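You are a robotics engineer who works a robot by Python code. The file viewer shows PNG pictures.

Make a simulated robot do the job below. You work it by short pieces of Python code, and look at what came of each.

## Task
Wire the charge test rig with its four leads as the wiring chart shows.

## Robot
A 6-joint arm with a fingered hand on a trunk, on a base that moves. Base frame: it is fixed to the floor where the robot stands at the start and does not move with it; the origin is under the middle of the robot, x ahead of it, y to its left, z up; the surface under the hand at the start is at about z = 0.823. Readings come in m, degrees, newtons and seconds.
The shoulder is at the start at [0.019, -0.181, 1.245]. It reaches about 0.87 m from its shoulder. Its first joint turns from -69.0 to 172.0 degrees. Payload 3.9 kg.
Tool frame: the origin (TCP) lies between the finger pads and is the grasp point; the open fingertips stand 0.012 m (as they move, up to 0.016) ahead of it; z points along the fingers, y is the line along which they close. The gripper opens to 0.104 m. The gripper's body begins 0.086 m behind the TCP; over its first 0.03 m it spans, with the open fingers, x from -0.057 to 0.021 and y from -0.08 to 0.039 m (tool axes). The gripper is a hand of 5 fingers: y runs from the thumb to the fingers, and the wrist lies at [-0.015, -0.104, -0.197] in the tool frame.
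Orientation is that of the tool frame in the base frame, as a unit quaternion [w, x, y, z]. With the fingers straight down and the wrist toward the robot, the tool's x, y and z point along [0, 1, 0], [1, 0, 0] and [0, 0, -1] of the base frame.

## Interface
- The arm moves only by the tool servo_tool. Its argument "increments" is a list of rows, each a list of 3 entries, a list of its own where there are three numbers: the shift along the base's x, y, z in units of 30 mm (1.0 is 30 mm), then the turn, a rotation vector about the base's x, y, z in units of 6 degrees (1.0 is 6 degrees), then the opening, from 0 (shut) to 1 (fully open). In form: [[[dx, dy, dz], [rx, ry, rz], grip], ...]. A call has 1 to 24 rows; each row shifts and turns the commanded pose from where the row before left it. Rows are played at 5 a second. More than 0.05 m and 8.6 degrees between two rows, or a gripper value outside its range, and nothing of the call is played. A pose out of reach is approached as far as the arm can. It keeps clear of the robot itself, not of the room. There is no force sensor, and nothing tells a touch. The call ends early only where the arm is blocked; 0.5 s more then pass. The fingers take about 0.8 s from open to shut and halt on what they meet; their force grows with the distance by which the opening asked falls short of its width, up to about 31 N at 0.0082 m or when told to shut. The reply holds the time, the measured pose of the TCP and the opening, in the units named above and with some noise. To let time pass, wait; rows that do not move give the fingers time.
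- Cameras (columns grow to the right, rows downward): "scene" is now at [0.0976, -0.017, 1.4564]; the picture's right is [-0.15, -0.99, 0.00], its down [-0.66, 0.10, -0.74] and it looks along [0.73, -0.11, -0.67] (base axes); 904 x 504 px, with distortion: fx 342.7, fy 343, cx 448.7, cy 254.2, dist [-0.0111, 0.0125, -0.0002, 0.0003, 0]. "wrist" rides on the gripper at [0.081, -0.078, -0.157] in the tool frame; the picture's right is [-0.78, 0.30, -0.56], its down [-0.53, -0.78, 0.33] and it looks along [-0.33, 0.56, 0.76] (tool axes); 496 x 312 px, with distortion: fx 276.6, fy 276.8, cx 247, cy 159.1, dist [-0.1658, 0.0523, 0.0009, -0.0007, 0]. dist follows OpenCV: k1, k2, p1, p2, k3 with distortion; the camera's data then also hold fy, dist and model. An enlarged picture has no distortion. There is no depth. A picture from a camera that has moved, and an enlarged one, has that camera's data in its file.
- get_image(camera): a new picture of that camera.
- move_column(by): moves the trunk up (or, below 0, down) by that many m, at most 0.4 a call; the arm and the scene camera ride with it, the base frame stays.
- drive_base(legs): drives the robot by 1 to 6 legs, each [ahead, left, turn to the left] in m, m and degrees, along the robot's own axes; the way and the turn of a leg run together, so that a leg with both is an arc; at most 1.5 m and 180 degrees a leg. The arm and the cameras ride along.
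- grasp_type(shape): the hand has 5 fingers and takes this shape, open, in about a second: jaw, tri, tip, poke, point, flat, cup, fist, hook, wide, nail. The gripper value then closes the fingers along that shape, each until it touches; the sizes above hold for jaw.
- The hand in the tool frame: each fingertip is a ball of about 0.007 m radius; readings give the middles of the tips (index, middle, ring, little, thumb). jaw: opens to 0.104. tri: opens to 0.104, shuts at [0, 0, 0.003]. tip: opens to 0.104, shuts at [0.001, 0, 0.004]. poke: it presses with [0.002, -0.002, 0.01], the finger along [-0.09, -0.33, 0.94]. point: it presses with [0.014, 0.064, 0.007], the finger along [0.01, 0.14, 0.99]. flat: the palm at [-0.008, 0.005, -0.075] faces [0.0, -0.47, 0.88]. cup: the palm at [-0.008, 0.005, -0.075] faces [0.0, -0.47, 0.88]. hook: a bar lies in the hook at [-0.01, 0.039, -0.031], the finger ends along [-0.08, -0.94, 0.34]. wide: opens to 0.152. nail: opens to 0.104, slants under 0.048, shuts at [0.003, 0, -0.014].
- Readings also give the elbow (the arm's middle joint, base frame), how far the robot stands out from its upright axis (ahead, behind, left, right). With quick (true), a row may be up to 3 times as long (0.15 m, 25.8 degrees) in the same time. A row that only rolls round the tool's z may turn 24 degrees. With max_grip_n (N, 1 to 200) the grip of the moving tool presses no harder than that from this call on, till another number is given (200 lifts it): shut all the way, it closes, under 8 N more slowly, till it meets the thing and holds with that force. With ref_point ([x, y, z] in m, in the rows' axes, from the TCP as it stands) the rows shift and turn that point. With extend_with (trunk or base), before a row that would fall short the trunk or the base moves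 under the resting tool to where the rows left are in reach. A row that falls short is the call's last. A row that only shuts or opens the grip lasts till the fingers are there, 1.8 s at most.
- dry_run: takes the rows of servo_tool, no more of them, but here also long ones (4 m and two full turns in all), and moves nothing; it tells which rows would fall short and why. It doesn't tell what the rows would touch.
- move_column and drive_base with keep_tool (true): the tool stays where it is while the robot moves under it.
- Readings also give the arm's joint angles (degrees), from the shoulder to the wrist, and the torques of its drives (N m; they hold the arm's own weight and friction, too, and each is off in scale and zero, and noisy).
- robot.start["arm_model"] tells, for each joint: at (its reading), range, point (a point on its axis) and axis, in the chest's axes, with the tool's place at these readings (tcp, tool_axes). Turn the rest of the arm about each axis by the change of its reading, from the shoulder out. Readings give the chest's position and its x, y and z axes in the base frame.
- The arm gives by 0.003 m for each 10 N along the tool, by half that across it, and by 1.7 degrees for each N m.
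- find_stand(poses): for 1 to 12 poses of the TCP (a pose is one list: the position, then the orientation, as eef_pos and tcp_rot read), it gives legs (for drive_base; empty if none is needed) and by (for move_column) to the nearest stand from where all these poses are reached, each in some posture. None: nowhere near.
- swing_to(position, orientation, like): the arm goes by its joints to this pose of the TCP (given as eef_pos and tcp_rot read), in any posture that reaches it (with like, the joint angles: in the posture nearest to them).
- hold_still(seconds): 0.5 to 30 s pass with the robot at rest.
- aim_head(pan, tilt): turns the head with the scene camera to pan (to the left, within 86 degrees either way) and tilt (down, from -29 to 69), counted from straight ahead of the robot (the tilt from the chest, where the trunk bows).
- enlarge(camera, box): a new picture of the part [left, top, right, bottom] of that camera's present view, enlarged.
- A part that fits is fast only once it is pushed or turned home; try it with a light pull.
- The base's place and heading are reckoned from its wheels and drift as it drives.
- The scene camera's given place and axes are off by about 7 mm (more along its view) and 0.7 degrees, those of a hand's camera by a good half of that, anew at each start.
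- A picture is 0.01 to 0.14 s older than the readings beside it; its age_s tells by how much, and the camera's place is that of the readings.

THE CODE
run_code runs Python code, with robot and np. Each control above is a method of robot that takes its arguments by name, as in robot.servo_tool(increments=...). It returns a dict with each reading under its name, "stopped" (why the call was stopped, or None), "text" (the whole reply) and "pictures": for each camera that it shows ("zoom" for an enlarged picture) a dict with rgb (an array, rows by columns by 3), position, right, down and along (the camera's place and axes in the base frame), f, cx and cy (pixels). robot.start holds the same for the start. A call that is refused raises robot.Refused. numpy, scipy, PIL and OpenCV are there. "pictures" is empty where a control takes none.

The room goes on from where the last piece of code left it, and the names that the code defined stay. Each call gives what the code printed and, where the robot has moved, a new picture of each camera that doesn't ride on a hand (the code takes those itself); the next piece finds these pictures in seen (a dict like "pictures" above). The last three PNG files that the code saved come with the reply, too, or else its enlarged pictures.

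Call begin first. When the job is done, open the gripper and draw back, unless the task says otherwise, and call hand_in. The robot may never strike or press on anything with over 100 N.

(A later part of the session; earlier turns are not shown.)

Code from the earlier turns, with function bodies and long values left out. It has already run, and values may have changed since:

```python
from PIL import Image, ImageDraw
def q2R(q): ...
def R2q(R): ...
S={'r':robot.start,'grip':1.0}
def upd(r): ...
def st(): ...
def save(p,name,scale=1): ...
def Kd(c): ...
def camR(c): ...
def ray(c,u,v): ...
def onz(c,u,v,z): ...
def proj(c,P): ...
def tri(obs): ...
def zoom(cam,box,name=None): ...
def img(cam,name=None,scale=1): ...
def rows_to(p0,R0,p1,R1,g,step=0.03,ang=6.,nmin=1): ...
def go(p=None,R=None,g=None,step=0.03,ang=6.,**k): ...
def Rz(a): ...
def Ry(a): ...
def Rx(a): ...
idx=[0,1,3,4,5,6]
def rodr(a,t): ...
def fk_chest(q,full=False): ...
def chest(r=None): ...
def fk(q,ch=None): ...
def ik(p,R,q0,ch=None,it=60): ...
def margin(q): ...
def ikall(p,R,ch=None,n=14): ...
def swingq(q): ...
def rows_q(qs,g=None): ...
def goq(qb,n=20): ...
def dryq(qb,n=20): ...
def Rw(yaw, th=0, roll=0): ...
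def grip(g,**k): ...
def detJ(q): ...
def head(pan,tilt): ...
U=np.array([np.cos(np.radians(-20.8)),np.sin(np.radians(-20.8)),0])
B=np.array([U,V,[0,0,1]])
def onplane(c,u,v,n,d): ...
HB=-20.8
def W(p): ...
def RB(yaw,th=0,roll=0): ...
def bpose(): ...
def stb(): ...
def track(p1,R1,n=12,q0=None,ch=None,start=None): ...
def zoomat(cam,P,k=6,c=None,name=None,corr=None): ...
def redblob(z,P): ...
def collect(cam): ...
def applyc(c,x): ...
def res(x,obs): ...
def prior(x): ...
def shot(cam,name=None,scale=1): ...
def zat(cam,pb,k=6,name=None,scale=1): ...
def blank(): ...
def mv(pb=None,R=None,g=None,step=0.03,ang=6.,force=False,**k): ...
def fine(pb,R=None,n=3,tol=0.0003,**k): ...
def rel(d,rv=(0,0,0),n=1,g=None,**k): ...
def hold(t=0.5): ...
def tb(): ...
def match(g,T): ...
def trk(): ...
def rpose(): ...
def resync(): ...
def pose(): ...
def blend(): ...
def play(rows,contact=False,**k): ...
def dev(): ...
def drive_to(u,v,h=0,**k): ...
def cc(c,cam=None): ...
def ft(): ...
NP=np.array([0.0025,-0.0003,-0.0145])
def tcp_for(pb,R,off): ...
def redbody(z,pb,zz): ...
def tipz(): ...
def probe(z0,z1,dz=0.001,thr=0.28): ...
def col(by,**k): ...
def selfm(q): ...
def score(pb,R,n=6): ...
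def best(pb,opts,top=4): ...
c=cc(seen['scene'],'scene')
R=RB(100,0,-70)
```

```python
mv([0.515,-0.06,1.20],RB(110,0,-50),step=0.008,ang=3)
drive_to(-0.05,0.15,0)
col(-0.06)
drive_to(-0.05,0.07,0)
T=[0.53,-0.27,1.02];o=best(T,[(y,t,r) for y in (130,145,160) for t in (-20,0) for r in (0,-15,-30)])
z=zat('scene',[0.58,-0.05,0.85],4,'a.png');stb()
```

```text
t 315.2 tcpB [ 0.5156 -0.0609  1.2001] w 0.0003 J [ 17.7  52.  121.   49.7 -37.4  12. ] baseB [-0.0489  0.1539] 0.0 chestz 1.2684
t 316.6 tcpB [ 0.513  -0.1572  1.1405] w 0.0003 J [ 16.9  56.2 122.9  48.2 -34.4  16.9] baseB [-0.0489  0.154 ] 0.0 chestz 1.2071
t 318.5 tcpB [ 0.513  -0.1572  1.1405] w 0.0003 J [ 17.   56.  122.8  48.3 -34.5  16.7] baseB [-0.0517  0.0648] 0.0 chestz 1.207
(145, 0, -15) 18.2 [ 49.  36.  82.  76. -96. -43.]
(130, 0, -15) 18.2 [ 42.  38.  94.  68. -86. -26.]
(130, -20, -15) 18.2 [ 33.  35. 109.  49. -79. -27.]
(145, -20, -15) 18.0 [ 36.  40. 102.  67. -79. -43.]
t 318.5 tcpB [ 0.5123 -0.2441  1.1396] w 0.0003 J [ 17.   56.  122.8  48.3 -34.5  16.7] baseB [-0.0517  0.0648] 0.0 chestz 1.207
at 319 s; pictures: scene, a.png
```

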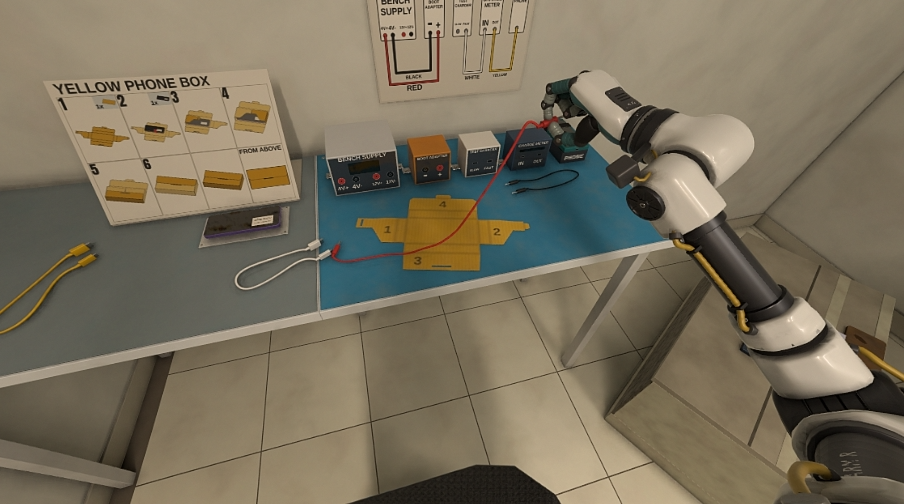

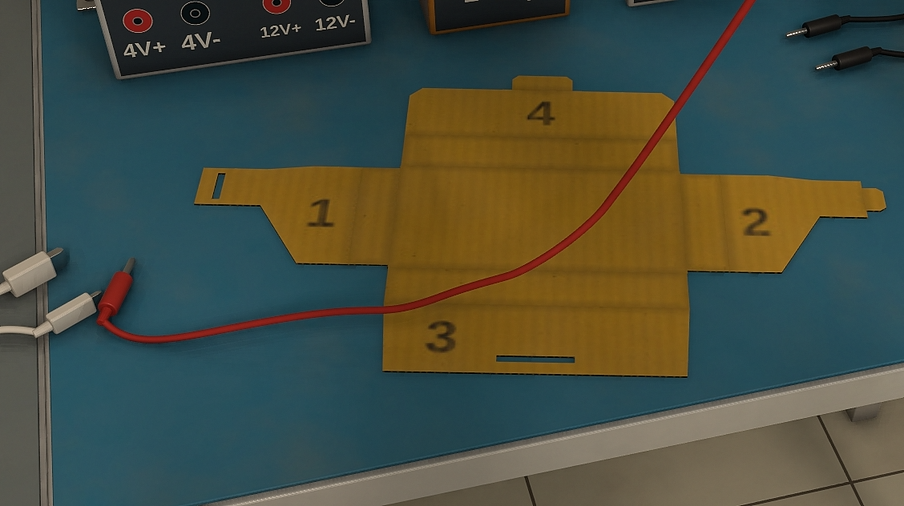

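```python
mv([0.53,-0.27,1.02],RB(140,-10,-15),step=0.01,ang=3)
drive_to(0.0,-0.08,0,keep_tool=True)
mv([0.53,-0.37,0.90],RB(160,0,0),step=0.01,ang=3);stb()
z=zat('scene',[0.58,-0.12,0.85],2.5,'a.png')
best([0.56,-0.39,0.82],[(y,0,0) for y in (160,170,180,190)])
```

```text
t 325.9 tcpB [ 0.53   -0.2698  1.0198] w 0.0003 J [ 33.5  17.5 121.2  48.2 -98.  -23.4] baseB [ 0.0006 -0.0802] 0.0 chestz 1.2064
t 329.5 tcpB [ 0.5301 -0.3696  0.9001] w 0.0003 J [  38.4   25.9   89.6   62.  -106.8  -54.4] baseB [ 0.0006 -0.0801] 0.0 chestz 1.2087
(160, 0, 0) 9.9 [ 42.  22.  67.  55. -98. -71.]
(170, 0, 0) 9.0 [  47.   21.   59.   53. -102.  -82.]
(180, 0, 0) 7.4 [  53.   19.   49.   50. -106.  -94.]
(190, 0, 0) 4.3 [  61.   17.   35.   44. -107. -108.]
at 330 s; pictures: scene, a.png
```

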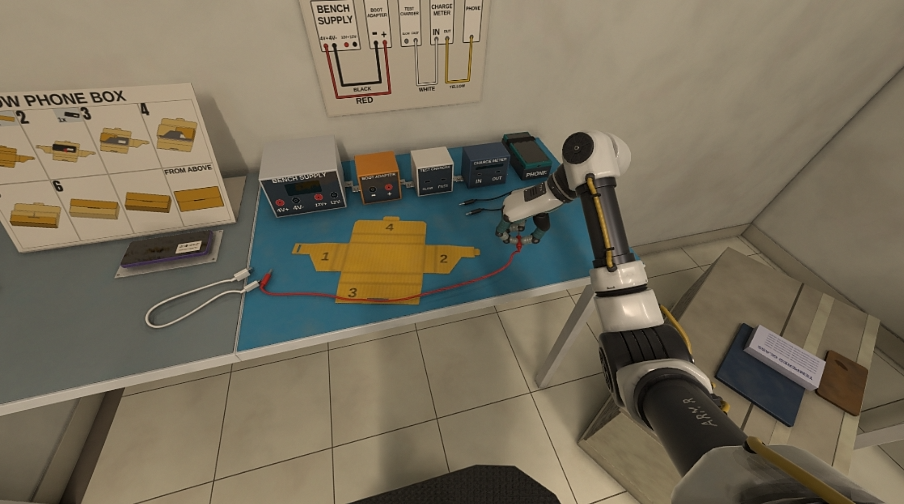

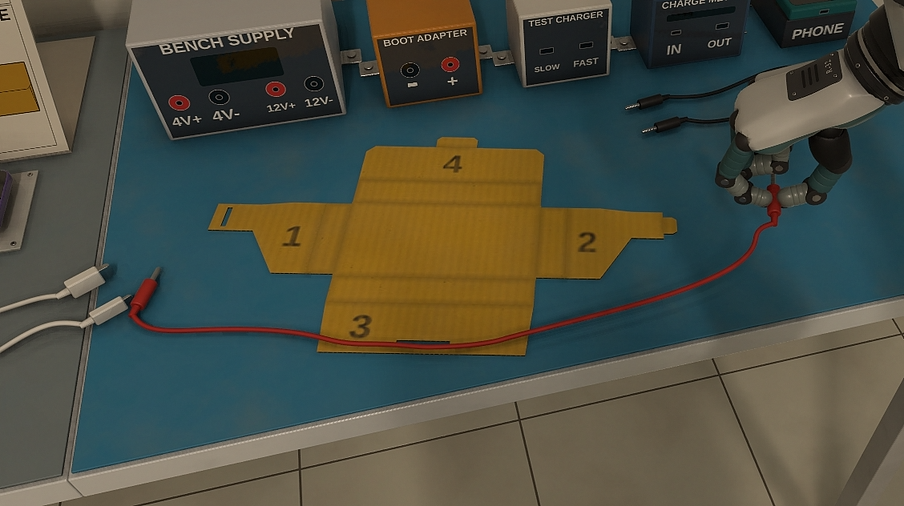

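```python
drive_to(0.0,-0.17,0)
R=RB(175,0,0)
mv(tcp_for([0.555,-0.46,0.85],R,NP),R,step=0.01,ang=3);stb()
head(0,48)
z=zat('scene',[0.58,-0.17,0.85],2,'a.png')
```

```text
t 331.4 tcpB [ 0.5301 -0.3696  0.9001] w 0.0003 J [  38.4   25.7   89.6   61.8 -106.9  -54.3] baseB [ 0.0019 -0.1756] -0.2 chestz 1.2073
t 333.5 tcpB [ 0.5572 -0.4592  0.8358] w 0.0003 J [  47.5   18.8   63.6   52.7 -107.2  -81.4] baseB [ 0.0018 -0.1755] -0.2 chestz 1.2073
at 335 s; pictures: scene, a.png
```

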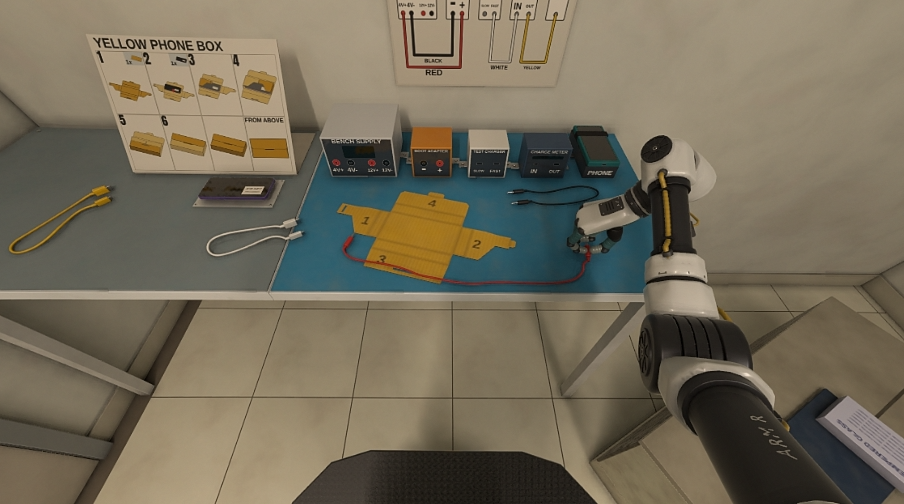

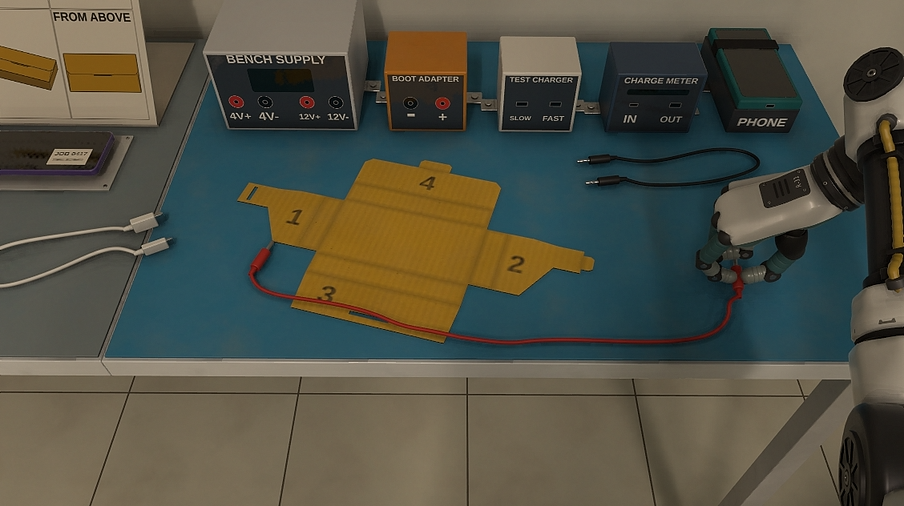

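```python
mv(tcp_for([0.585,-0.45,0.832],R,NP),R,step=0.008)
grip(0.25);print(ft())
a=zat('scene',tipz(),6)
rel([0,0,0.07],n=5)
b=zat('scene',[0.585,-0.45,0.83],6)
save(np.hstack([a['rgb'],b['rgb']]),'a.png',0.7)
mv([0.58,-0.42,0.95],RB(100,0,-10));mv([0.58,-0.44,0.95],RB(30,25,0));stb()
```

```text
(0.0273, [0.0018, 0.0213, -0.0137], [0.002, -0.0209, -0.0141])
t 346.5 tcpB [ 0.58   -0.4402  0.9502] w 0.0273 J [ 32.3  -2.8 102.4 -23.7 -91.8  59.5] baseB [ 0.0018 -0.1755] -0.2 chestz 1.2084
at 346 s; pictures: scene, a.png
```

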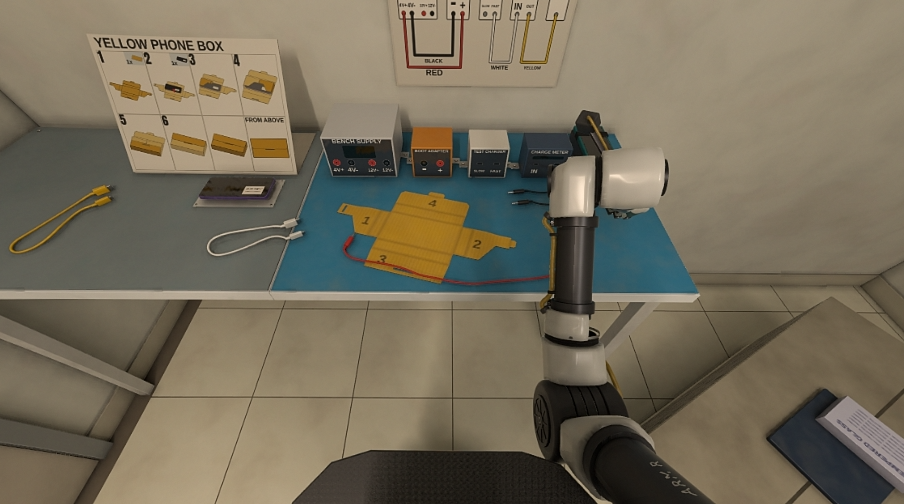

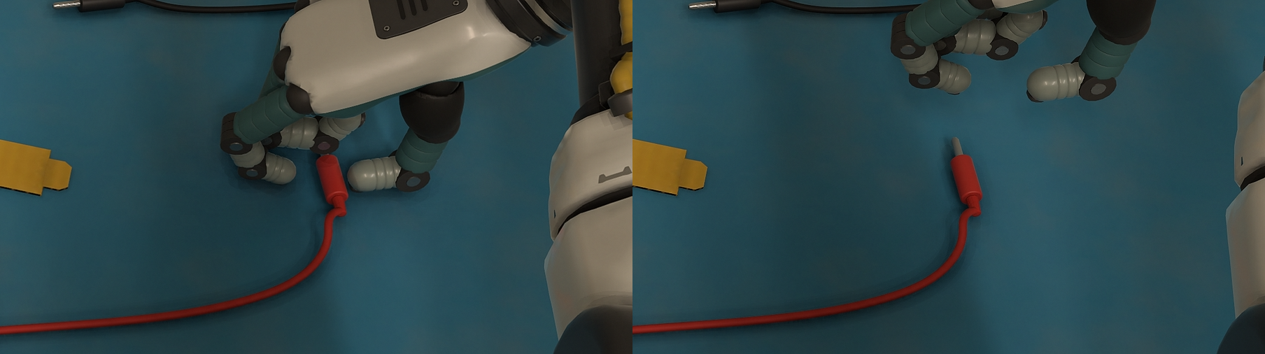

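```python
drive_to(0.09,0.35,0)
head(-20,50)
for T,o in (([0.585,0.045,0.82],(-15,30,0)),([0.79,0.105,0.86],(0,30,45)),([0.79,0.105,0.86],(0,30,70)),([0.79,0.105,0.86],(0,30,90))):
    print(o,[np.round(q[idx]) for q in ikall(W(T),RB(*o),n=3)])
R=RB(-10,30,0)
mv(tcp_for([0.585,0.045,0.90],R,NP),R);stb()
zc=zat('wrist',[0.585,0.045,0.829],2,'a.png',1.5);print(redbody(zc,[0.585,0.045,0.829],0.829))
```

```text
t 350.0 tcpB [ 0.58   -0.4402  0.9502] w 0.0273 J [ 32.2  -2.7 102.6 -23.3 -91.8  59.6] baseB [0.0826 0.3548] 0.1 chestz 1.2067
(-15, 30, 0) [array([ 17.,  -7.,  91., -50., -87., 110.])]
(0, 30, 45) [array([ 53.,   6.,  52.,   9., -79., 107.]), array([  54.,   18.,   45., -160.,   75.,  -83.])]
(0, 30, 70) [array([ 57.,  14.,  42.,  40., -77., 103.])]
(0, 30, 90) []
t 353.0 tcpB [0.5895 0.0426 0.8868] w 0.0273 J [ 21.   -6.6 100.1 -48.2 -93.1  97.6] baseB [0.0826 0.3547] 0.1 chestz 1.2048
Traceback (most recent call last):
  File "code60", line 8, in <module>
    zc=zat('wrist',[0.585,0.045,0.829],2,'a.png',1.5);print(redbody(zc,[0.585,0.045,0.829],0.829))
                                                            ~~~~~~~^^^^^^^^^^^^^^^^^^^^^^^^^^^^^^
  File "code42", line 13, in redbody
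    i=1+np.argmin(np.linalg.norm(cen[1:]-g,axis=1));ys,xs=np.nonzero(l==i);X=np.c_[xs,ys]-cen[i];w,v=np.linalg.eigh(X.T@X)
        ~~~~~~~~~^^^^^^^^^^^^^^^^^^^^^^^^^^^^^^^^^^
ValueError: attempt to get argmin of an empty sequence
at 353 s; pictures: scene, a.png
```

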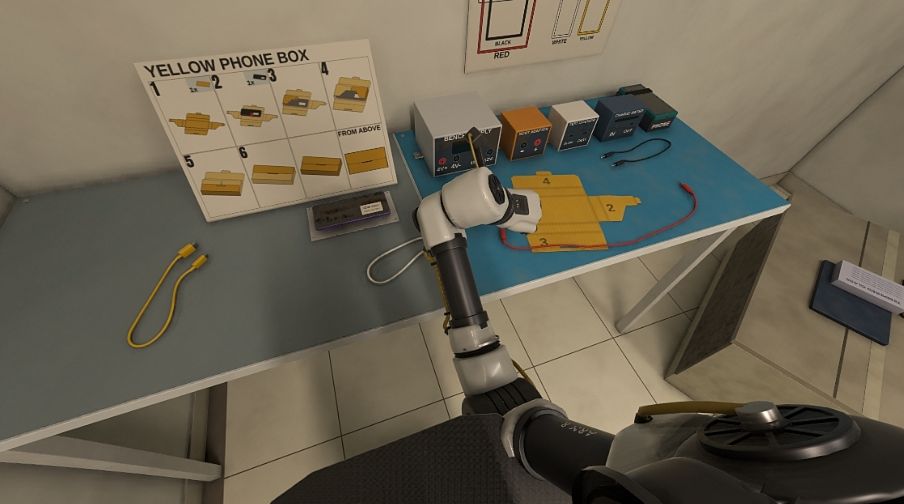

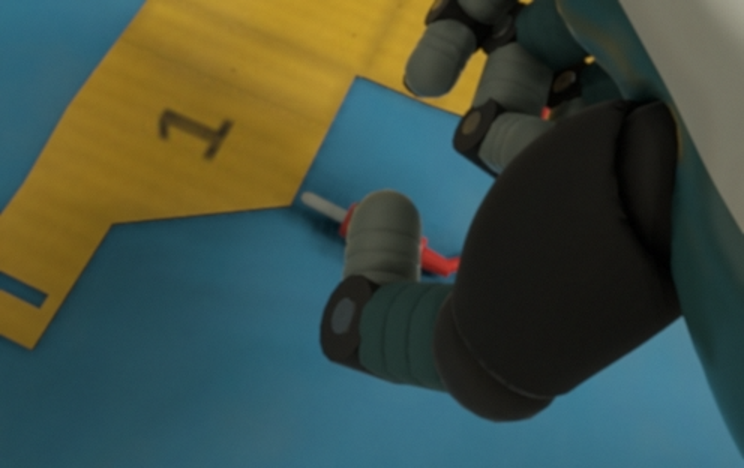

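```python
mv(tcp_for([0.55,0.05,0.88],R,NP),R)
zc=zat('wrist',[0.585,0.045,0.829],3,'a.png',1.5);P,a=redbody(zc,[0.585,0.045,0.829],0.829);print(P,a)
zs=zat('scene',[0.81,0.06,0.868],6,'b.png')
```

```text
[0.5808 0.0427 0.829 ] -17.953083634311493
at 354 s; pictures: scene, a.png, b.png
```

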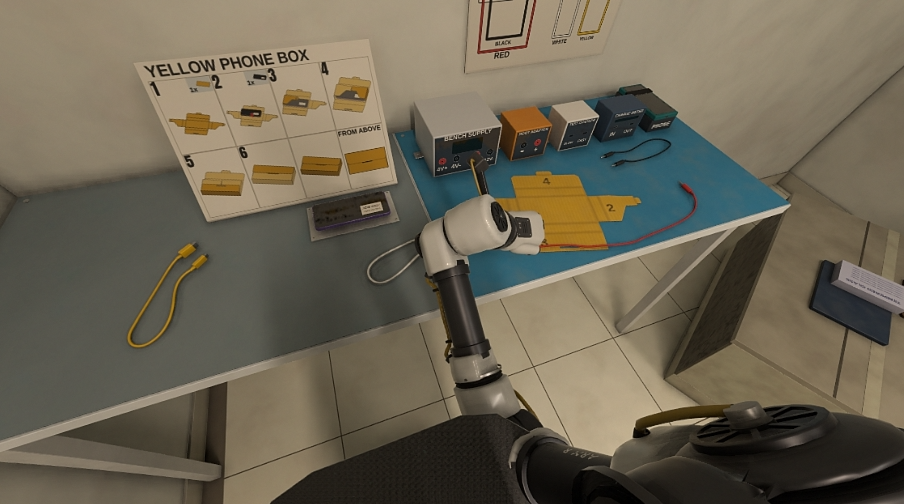

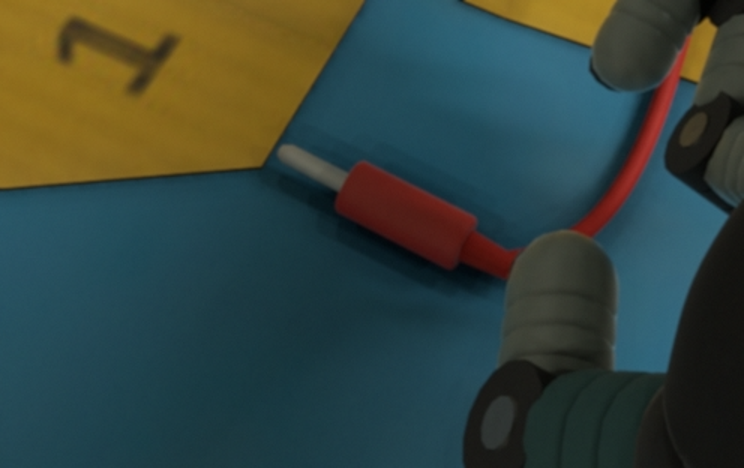

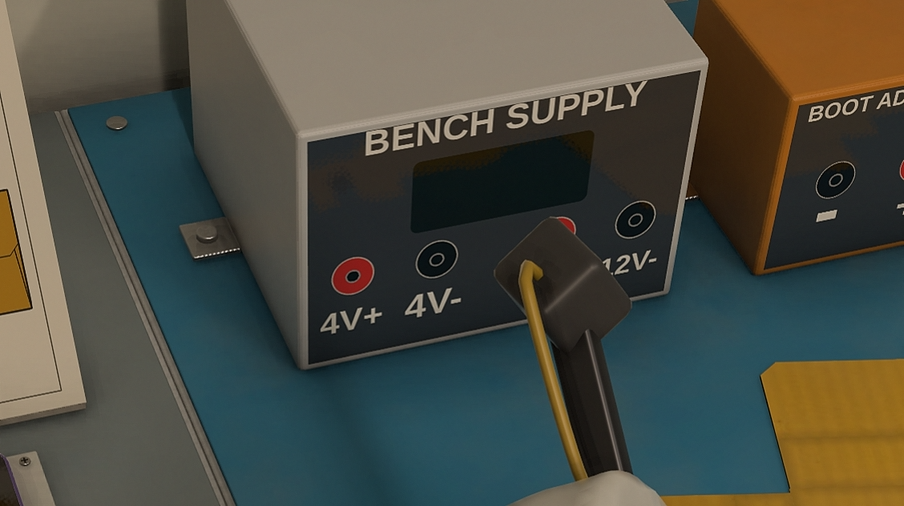

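```python
def dirv(a): return np.array([np.cos(np.radians(a)),np.sin(np.radians(a)),0])
def pick(P,yaw,th=30,back=0.002,zc=0.8304,g=0.235,F=20):
    R=RB(yaw,th,0);G=np.array(P)-back*dirv(yaw)
    grip(g,max_grip_n=200)
    mv(tcp_for([G[0],G[1],zc+0.03],R,NP),R,step=0.02)
    mv(tcp_for([G[0],G[1],zc+0.006],R,NP),R,step=0.01)
    probe(zc+0.005,zc,thr=0.22)
    a=zat('wrist',tipz(),4)
    grip(0,max_grip_n=5);hold();print(ft())
    rel([0,0,0.024],n=4);grip(0,max_grip_n=F);print(ft())
    b=zat('wrist',tipz(),4)
    save(np.hstack([a['rgb'],b['rgb']]),'a.png',1.5)
pick(P,a)
```

```text
[0.8341, -1.1, 0.0, 0.12, -0.09]
   [0.8331, -0.5, -0.1, 0.01, -0.02]
   [0.8321, 0.4, 0.5, 0.07, -0.09]
   [0.8311, -0.3, 0.2, 0.27, -0.5]
(0.0068, [0.0046, 0.0095, -0.0136], [0.0028, -0.0138, -0.0145])
(0.0049, [0.0042, 0.0084, -0.0128], [0.0022, -0.0121, -0.0149])
at 363 s; pictures: scene, a.png
```

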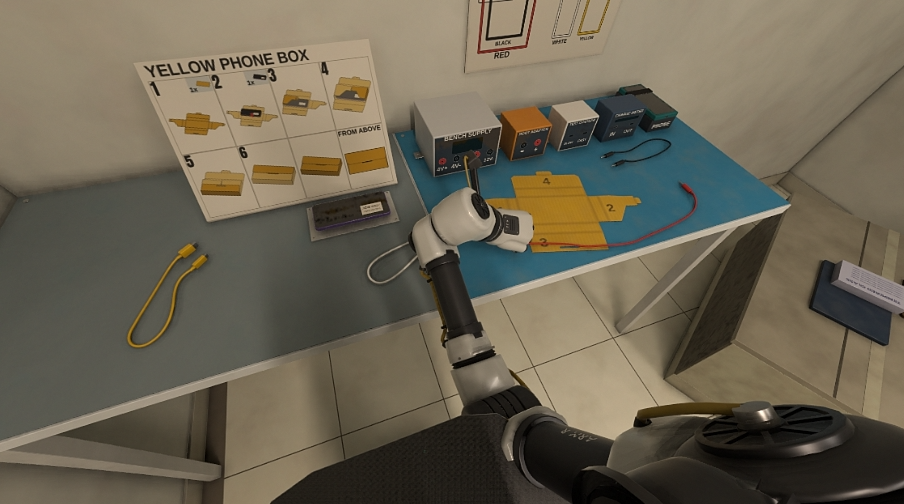

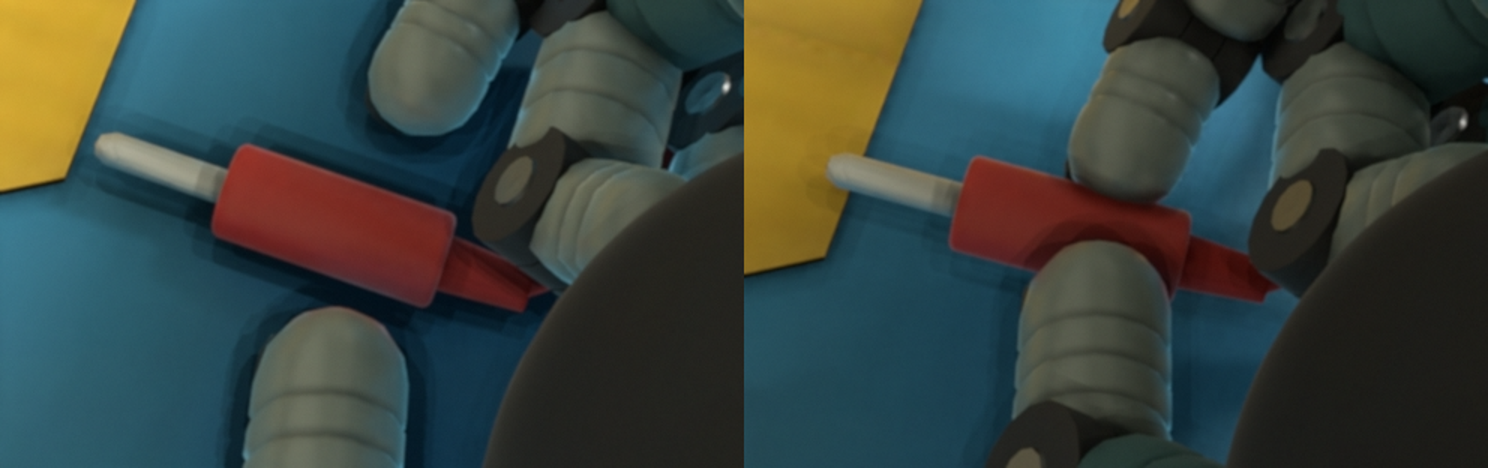

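```python
print(B@onz(zs,353,275,0.868),B@onz(zs,436,259,0.868),B@onz(zs,635,219,0.868),B@onz(zs,835,180,0.868))
R=RB(0,30,45)
mv(tcp_for([0.68,0.08,0.875],R,NP),R,step=0.012,ang=3)
drive_to(0.12,0.29,0,keep_tool=True)
R=RB(0,30,55)
mv(tcp_for([0.73,0.10,0.868],R,NP),R,step=0.012,ang=3);stb()
head(-15,42)
T=tipz()+[0.04,0,0]
zw=zat('wrist',T,2.5,'a.png',2);zs=zat('scene',T,8,'b.png')
```

```text
[0.8082 0.1028 0.868 ] [0.8078 0.0674 0.868 ] [ 0.808  -0.0207  0.868 ] [ 0.8075 -0.113   0.868 ]
t 369.4 tcpB [0.6852 0.0897 0.8649] w 0.005 J [  26.5   -0.3  100.9    3.3 -100.3  111.6] baseB [0.1195 0.287 ] 0.1 chestz 1.2063
t 371.5 tcpB [0.7337 0.1113 0.859 ] w 0.005 J [ 32.6   1.9  89.6  14.5 -94.6 115.9] baseB [0.1194 0.2873] 0.1 chestz 1.2065
at 373 s; pictures: scene, a.png, b.png
```

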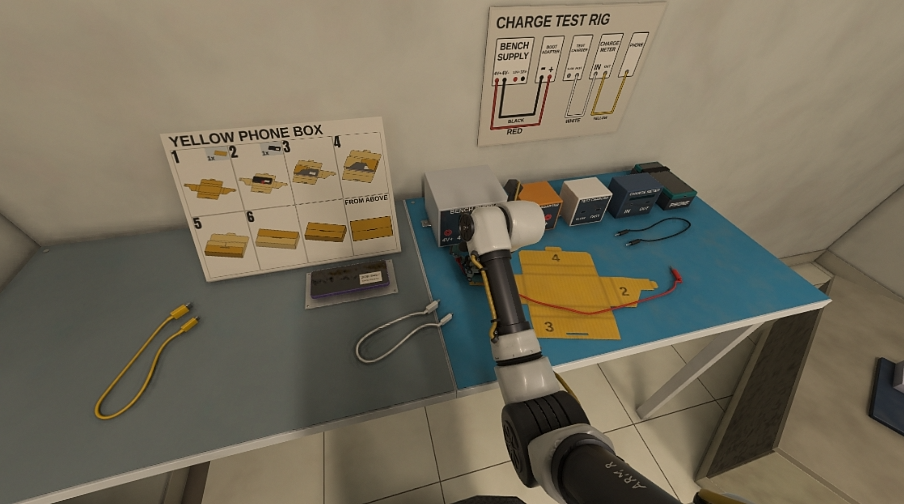

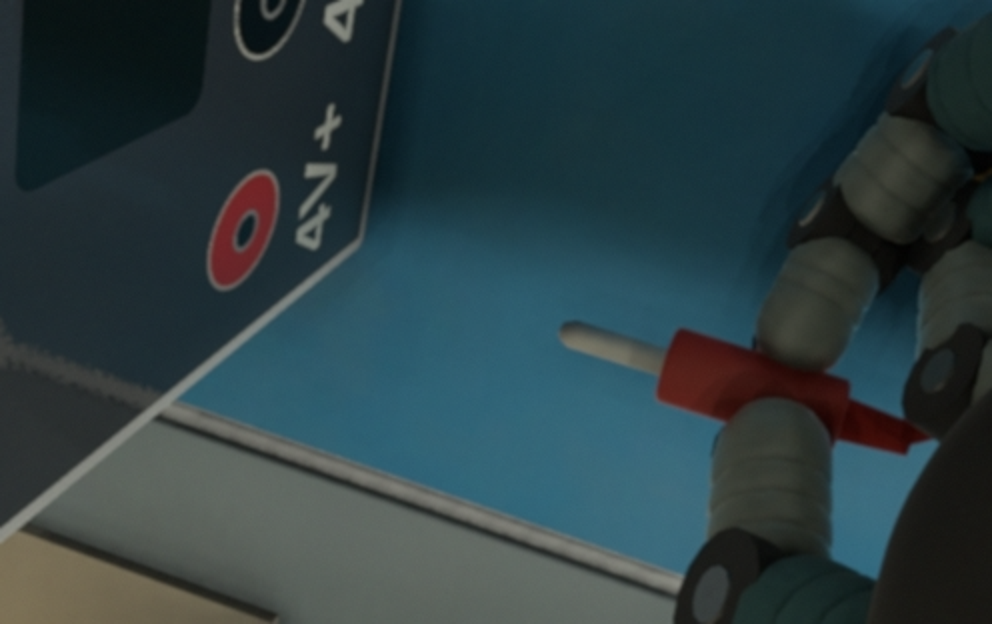

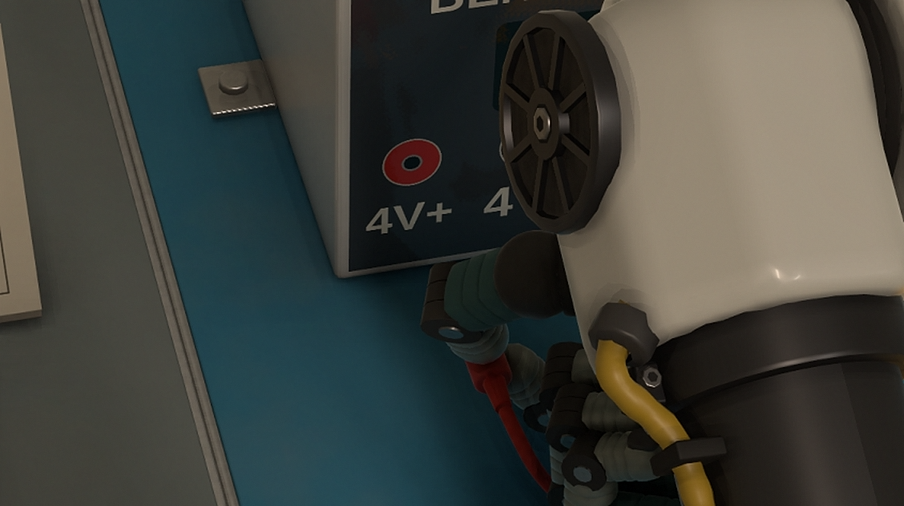

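```python
SK=[(zw,244/2,230/2),(zs,412,162)]
P,e=tri(SK);print(B@P,e)
R=RB(35,30,70)
mv(tcp_for([0.745,0.085,0.872],R,NP),R,step=0.012,ang=3);hold();stb()
T=tipz()+0.015*dirv(35)
zw=zat('wrist',T,5,'a.png',2);zs=zat('scene',T,14,'b.png')
```

```text
[0.8089 0.1021 0.8681] [0.0005459559279564652, 0.0005459559279564982]
t 376.2 tcpB [0.7416 0.0988 0.8665] w 0.005 J [ 54.5  12.7  50.   45.1 -99.8  79.6] baseB [0.1194 0.2873] 0.1 chestz 1.2075
at 376 s; pictures: scene, a.png, b.png
```

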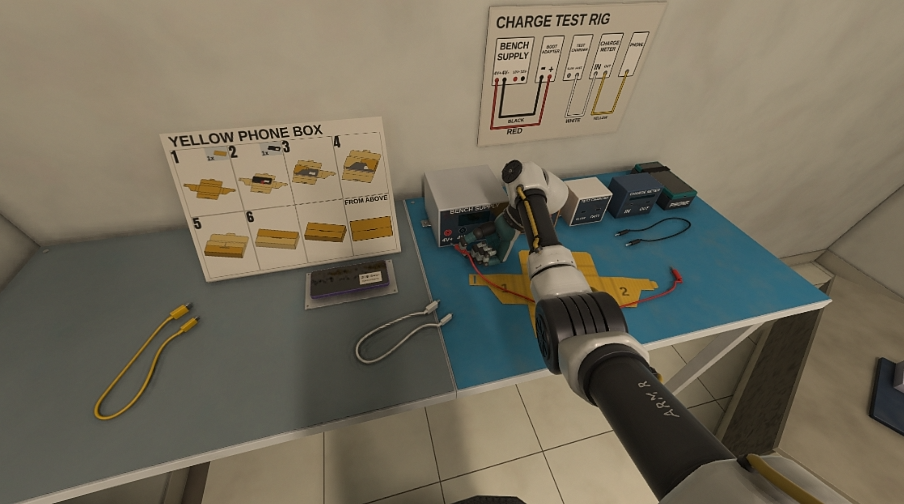

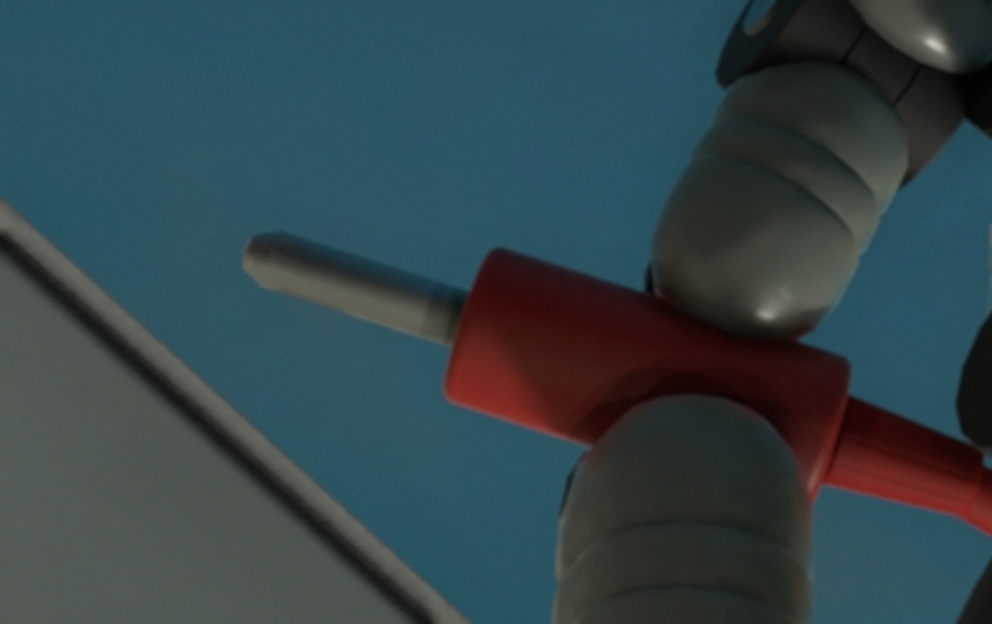

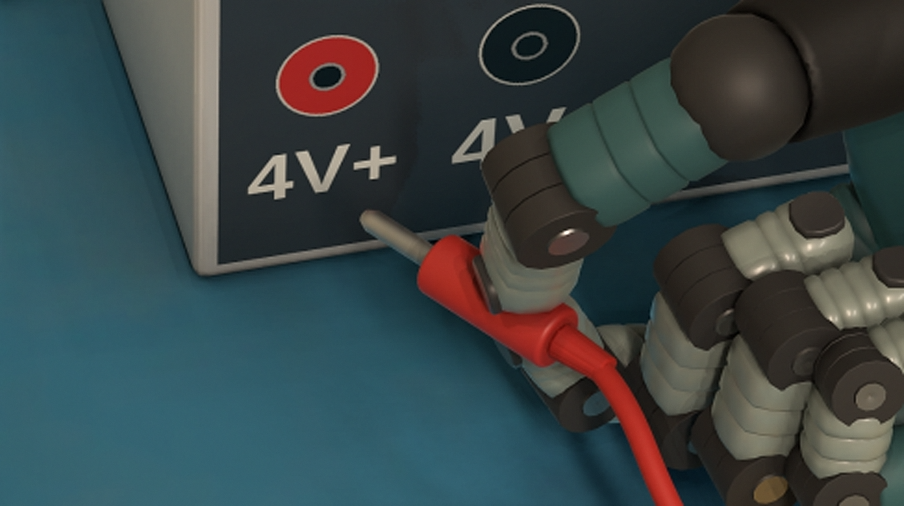

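```python
def inhand(zw,zs,tw,ts,rw,rs,sc=2):
    p,R=pose()
    A,e1=tri([(zw,tw[0]/sc,tw[1]/sc),(zs,*ts)]);C,e2=tri([(zw,rw[0]/sc,rw[1]/sc),(zs,*rs)])
    t=R.T@(A-p);d=R.T@(A-C);L=np.linalg.norm(d);d/=L
    print('tip tool',t,'dir',d,'len',round(L,4),'err',np.round(e1+e2,4),'th',np.degrees(np.arctan2(d[2],d[0])),'yaw',np.degrees(np.arcsin(d[1])))
    return t,d
inhand(zw,zs,(246,255),(366,216),(976,482),(607,371))
TIP,DIR=inhand(zw,zs,(246,255),(366,216),(837,440),(563,343))
P,e=tri([SK[0],(zs,327,76)]);print(B@P,e);SOCK=B@P
def align(d,roll,yaw=0,pitch=0):
    # rotation that points the held plug's axis d (tool frame) along yaw, hand rolled by roll
    e1=d/np.linalg.norm(d);e2=np.array([0,-1.,0]);e2=e2-e1*(e1@e2);e2/=np.linalg.norm(e2)
    F=np.array([e1,e2,np.cross(e1,e2)])
    return Rz(yaw+HB)@Ry(-pitch)@Rx(roll)@F
print(np.abs(align(np.array([np.cos(.5),0,np.sin(.5)]),50)-RB(0,np.degrees(.5),50)).max())
def tipB(): p,R=pose();return B@(p+R@TIP)
def tipto(pb,R=None,**k):
    R=pose()[1] if R is None else R
    return mv(tcp_for(pb,R,TIP),R,**k)
R=align(DIR,55)
tipto(SOCK-[0.025,0,0],R,step=0.01,ang=3);tipto(SOCK-[0.008,0,0],R,step=0.005);hold();stb()
def overlay(z,name,scale=1,pts=(),lines=()):
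    im=Image.fromarray(z['rgb']).resize((int(z['rgb'].shape[1]*scale),int(z['rgb'].shape[0]*scale)),Image.BICUBIC);d=ImageDraw.Draw(im)
    f=lambda P:tuple((proj(z,W(P))[0]+0.5)*scale-0.5)
    for P in pts:
        u,v=f(P);d.line([u-5,v,u+5,v],fill=(0,255,0));d.line([u,v-5,u,v+5],fill=(0,255,0))
    for a,b in lines: d.line([f(a),f(b)],fill=(0,255,255))
    im.save(name)
def look2(kw=5,ks=14):
    T=tipB();d=B@pose()[1]@DIR
    zw=zat('wrist',T-0.005*d,kw);zs=zat('scene',T,ks)
    overlay(zw,'a.png',2,[T,SOCK],[(T+0.003*d,T+0.02*d)]);overlay(zs,'b.png',1,[T,SOCK],[(T+0.003*d,T+0.02*d)])
    return zw,zs
zw,zs=look2()
```

```text
tip tool [ 0.0294 -0.0013  0.0033] dir [ 0.8735 -0.0236  0.4862] len 0.0514 err [0.0007 0.0007 0.0006 0.0006] th 29.10053225340688 yaw -1.349925944123902
tip tool [ 0.0294 -0.0013  0.0033] dir [ 0.8741 -0.0247  0.485 ] len 0.042 err [0.0007 0.0007 0.0009 0.0009] th 29.024073260917756 yaw -1.4154419560057112
[0.8089 0.1021 0.868 ] [0.0006093089453809172, 0.0006093089453809023]
1.1102230246251565e-16
t 381.1 tcpB [0.7738 0.1113 0.8612] w 0.005 J [ 41.1   1.7  76.2  14.4 -91.3 115.1] baseB [0.1194 0.2873] 0.1 chestz 1.2071
at 381 s; pictures: scene, a.png, b.png
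```

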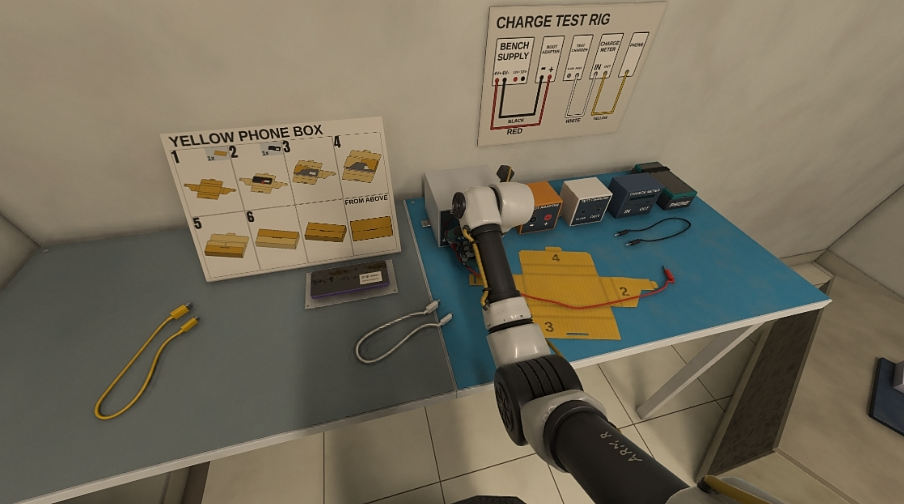

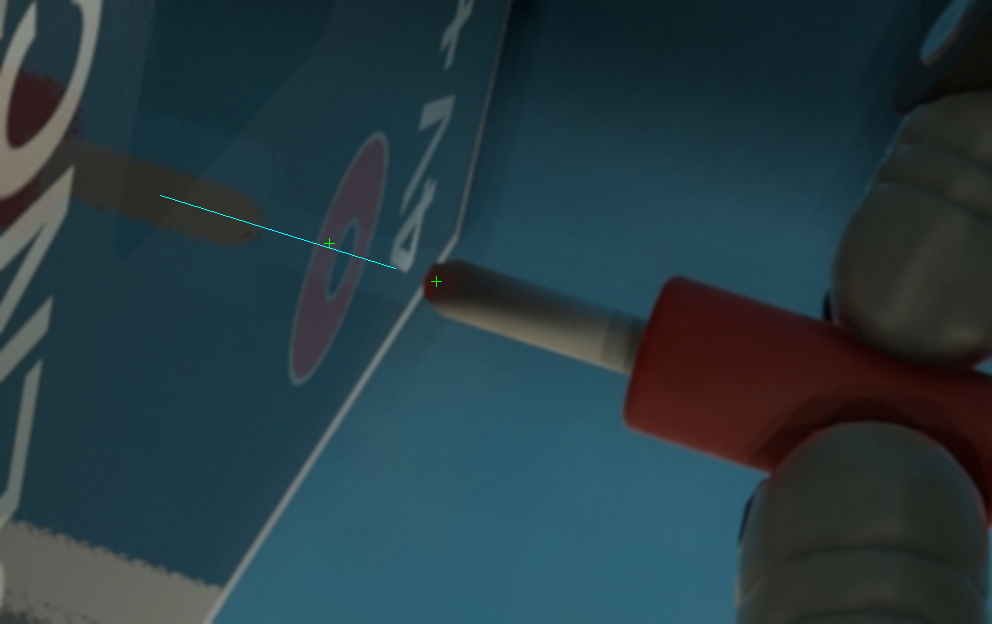

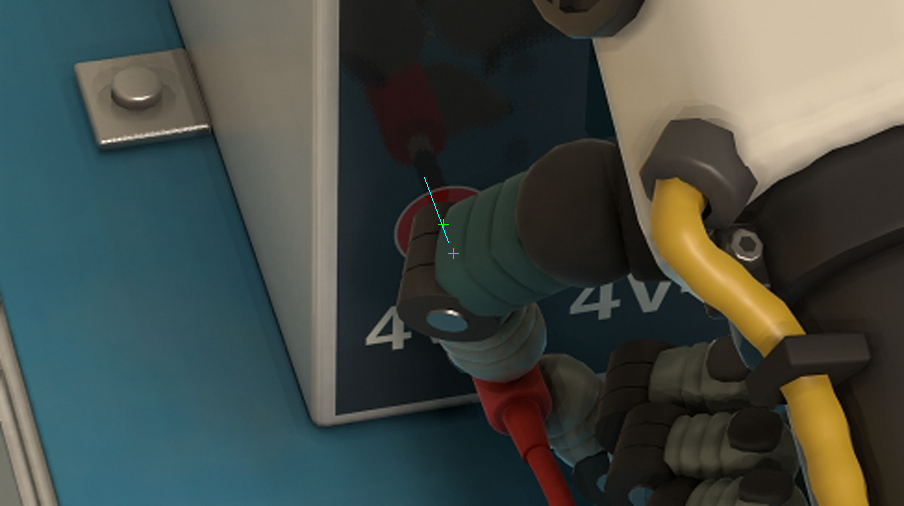

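```python
SIG=np.array([0.6,0.5,0.4,0.1,0.1,0.05])
def tq(): return np.array(S['r']['joint torques'])[idx]
def force(t0,off=None):
    q=np.array(S['r']['joint angles']);pp,RR,pts,axs=fk_chest(q,True);c,C=chest()
    pp=pp+RR@(TIP if off is None else off)
    J=np.cross(axs,pp-pts)/SIG[:,None]
    F=np.linalg.lstsq(J,(tq()-t0)/SIG,rcond=None)[0]
    return B@C@F   # force the hand puts on the world
def push(dist,step=0.001,Fmax=12,t0=None,d=(1,0,0),verbose=True):
    d=np.array(d,float)
    if t0 is None: t0=tq()
    for i in range(int(round(dist/step))):
        rel(d*step,contact=True);F=force(t0)
        if verbose: print(np.round((tipB()-SOCK)*1000,1),dev(),np.round(F,1))
        if F@d>Fmax: break
    return t0
rel([0.002,0.0003,0.0004]);rel([0.002,0,0]);hold()
t0=push(0.010,0.001,8)
zw,zs=look2()
```

```text
[-2.9  0.4  0.7] [-1.2 -0.2 -0.1] [0.8 0.2 0.2]
[-1.9  0.4  0.7] [-1.1  0.5  0.8] [ 0.8  0.7 -0.1]
[-0.9  0.4  0.7] [-0.8  0.3 -0.8] [0.3 0.7 0.2]
[0.1 0.4 0.7] [-1.7  0.4 -0.7] [-0.6  0.5  0.6]
[1.1 0.4 0.7] [-1.   0.3  0.2] [0.5 0.6 0.1]
[2.1 0.4 0.7] [-1.4  0.4 -0. ] [0.9 0.6 0.5]
[3.1 0.4 0.7] [ 0.2  0.5 -0.1] [1.9 0.6 0.4]
[4.1 0.4 0.7] [-0.3 -0.1 -0.9] [2.7 0.7 1.2]
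[5.1 0.4 0.7] [-0.7 -0.2 -0.6] [1.9 0.4 0.5]
[6.1 0.4 0.7] [-1.1 -0.3  1.5] [4.1 0.7 1.2]
at 388 s; pictures: scene, a.png, b.png
```

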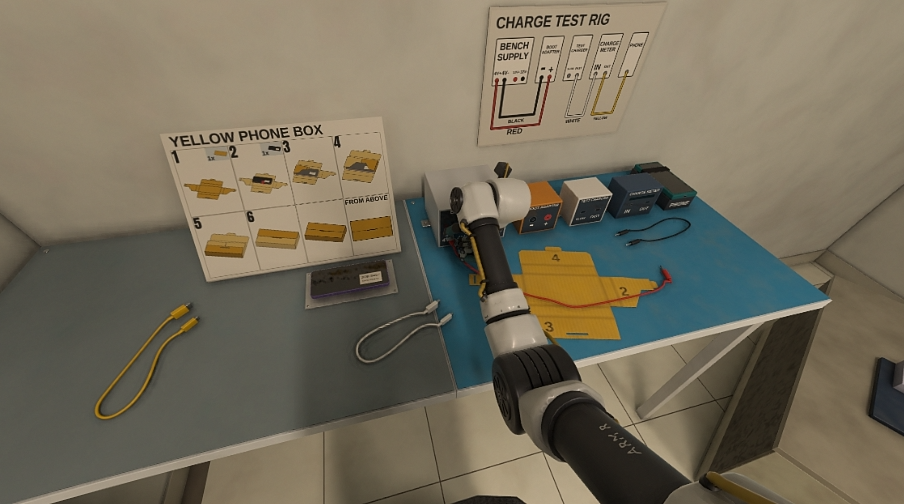

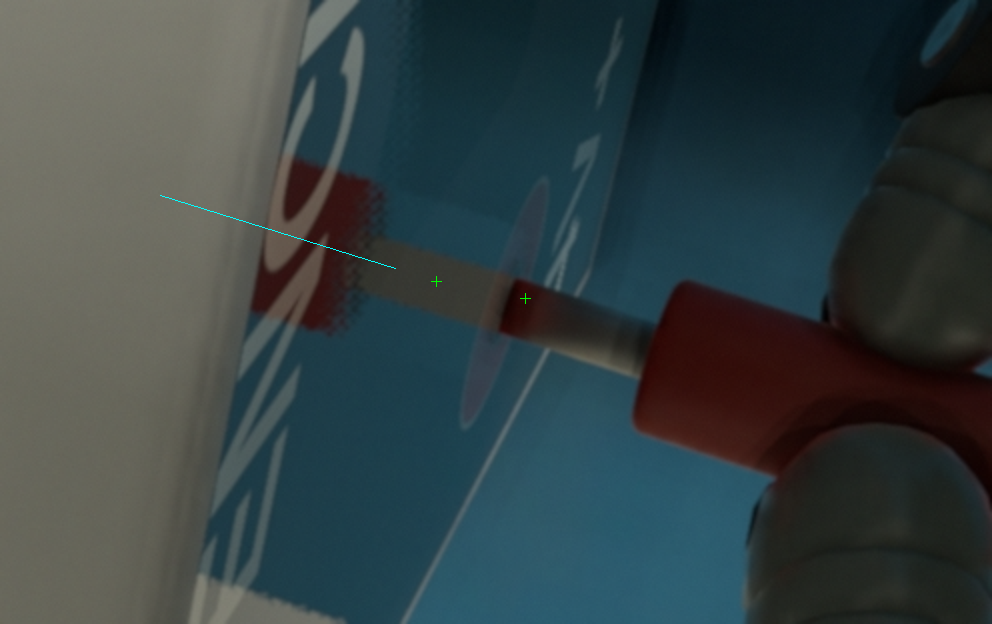

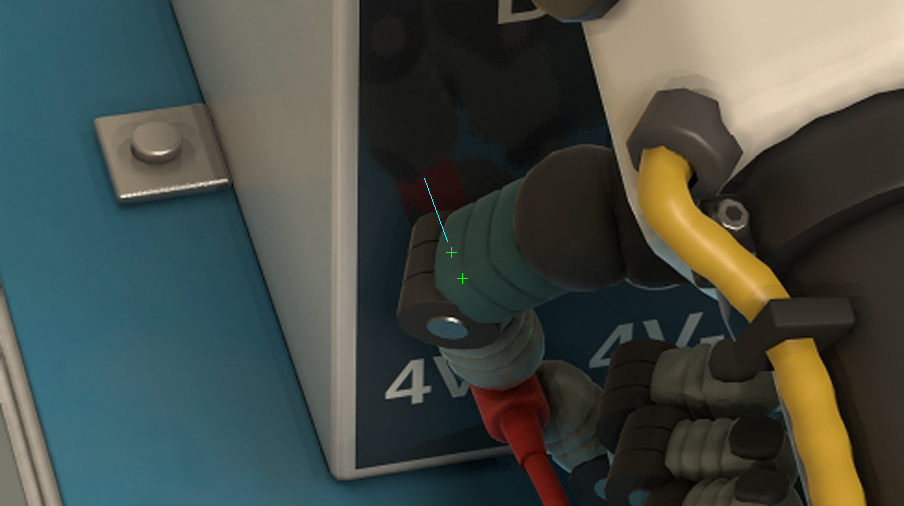

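```python
grip(0,max_grip_n=31)
push(0.016,0.001,14,t0)
zw,zs=look2()
```

```text
[7.1 0.4 0.7] [-0.5  0.8  0.8] [3.2 0.6 1. ]
[8.1 0.4 0.7] [-1.4  1.1 -0.6] [3.7 0.6 0.2]
[9.1 0.4 0.7] [-2.   1.  -0.5] [3.9 0.6 0.3]
[10.1  0.4  0.7] [-1.3  0.5 -0.4] [ 4.7  0.4 -0.1]
[11.1  0.4  0.7] [-1.8  0.4 -0.4] [ 6.2  0.4 -0.3]
[12.1  0.4  0.7] [-2.7  0.4 -0.5] [ 6.5  0.  -0.1]
[13.1  0.4  0.7] [-3.6 -0.9 -0.5] [ 8.1 -0.2  0.3]
[14.1  0.4  0.7] [-4.4 -0.9 -0.6] [ 8.9 -0.2  0.5]
[15.1  0.4  0.7] [-4.9  0.5 -0.5] [10.3 -0.8 -0.3]
[16.1  0.4  0.7] [-5.4  0.3 -0.6] [11.5 -1.2 -0.6]
[17.1  0.4  0.7] [-6.3  0.4 -0.7] [13.5 -0.7 -0.7]
[18.1  0.4  0.7] [-6.2 -0.7 -0. ] [13.7 -0.1 -0.7]
[19.1  0.4  0.7] [-4.8 -1.2 -0.1] [12.  -0.3 -0.8]
[20.1  0.4  0.7] [-3.9 -0.  -1.5] [11.9 -0.4 -0.8]
[21.1  0.4  0.7] [-4.4  0.  -1.5] [12.6 -0.2 -0.9]
[22.1  0.4  0.7] [-5.7 -0.6  0.4] [15.5 -0.7 -0.7]
at 396 s; pictures: scene, a.png, b.png
```

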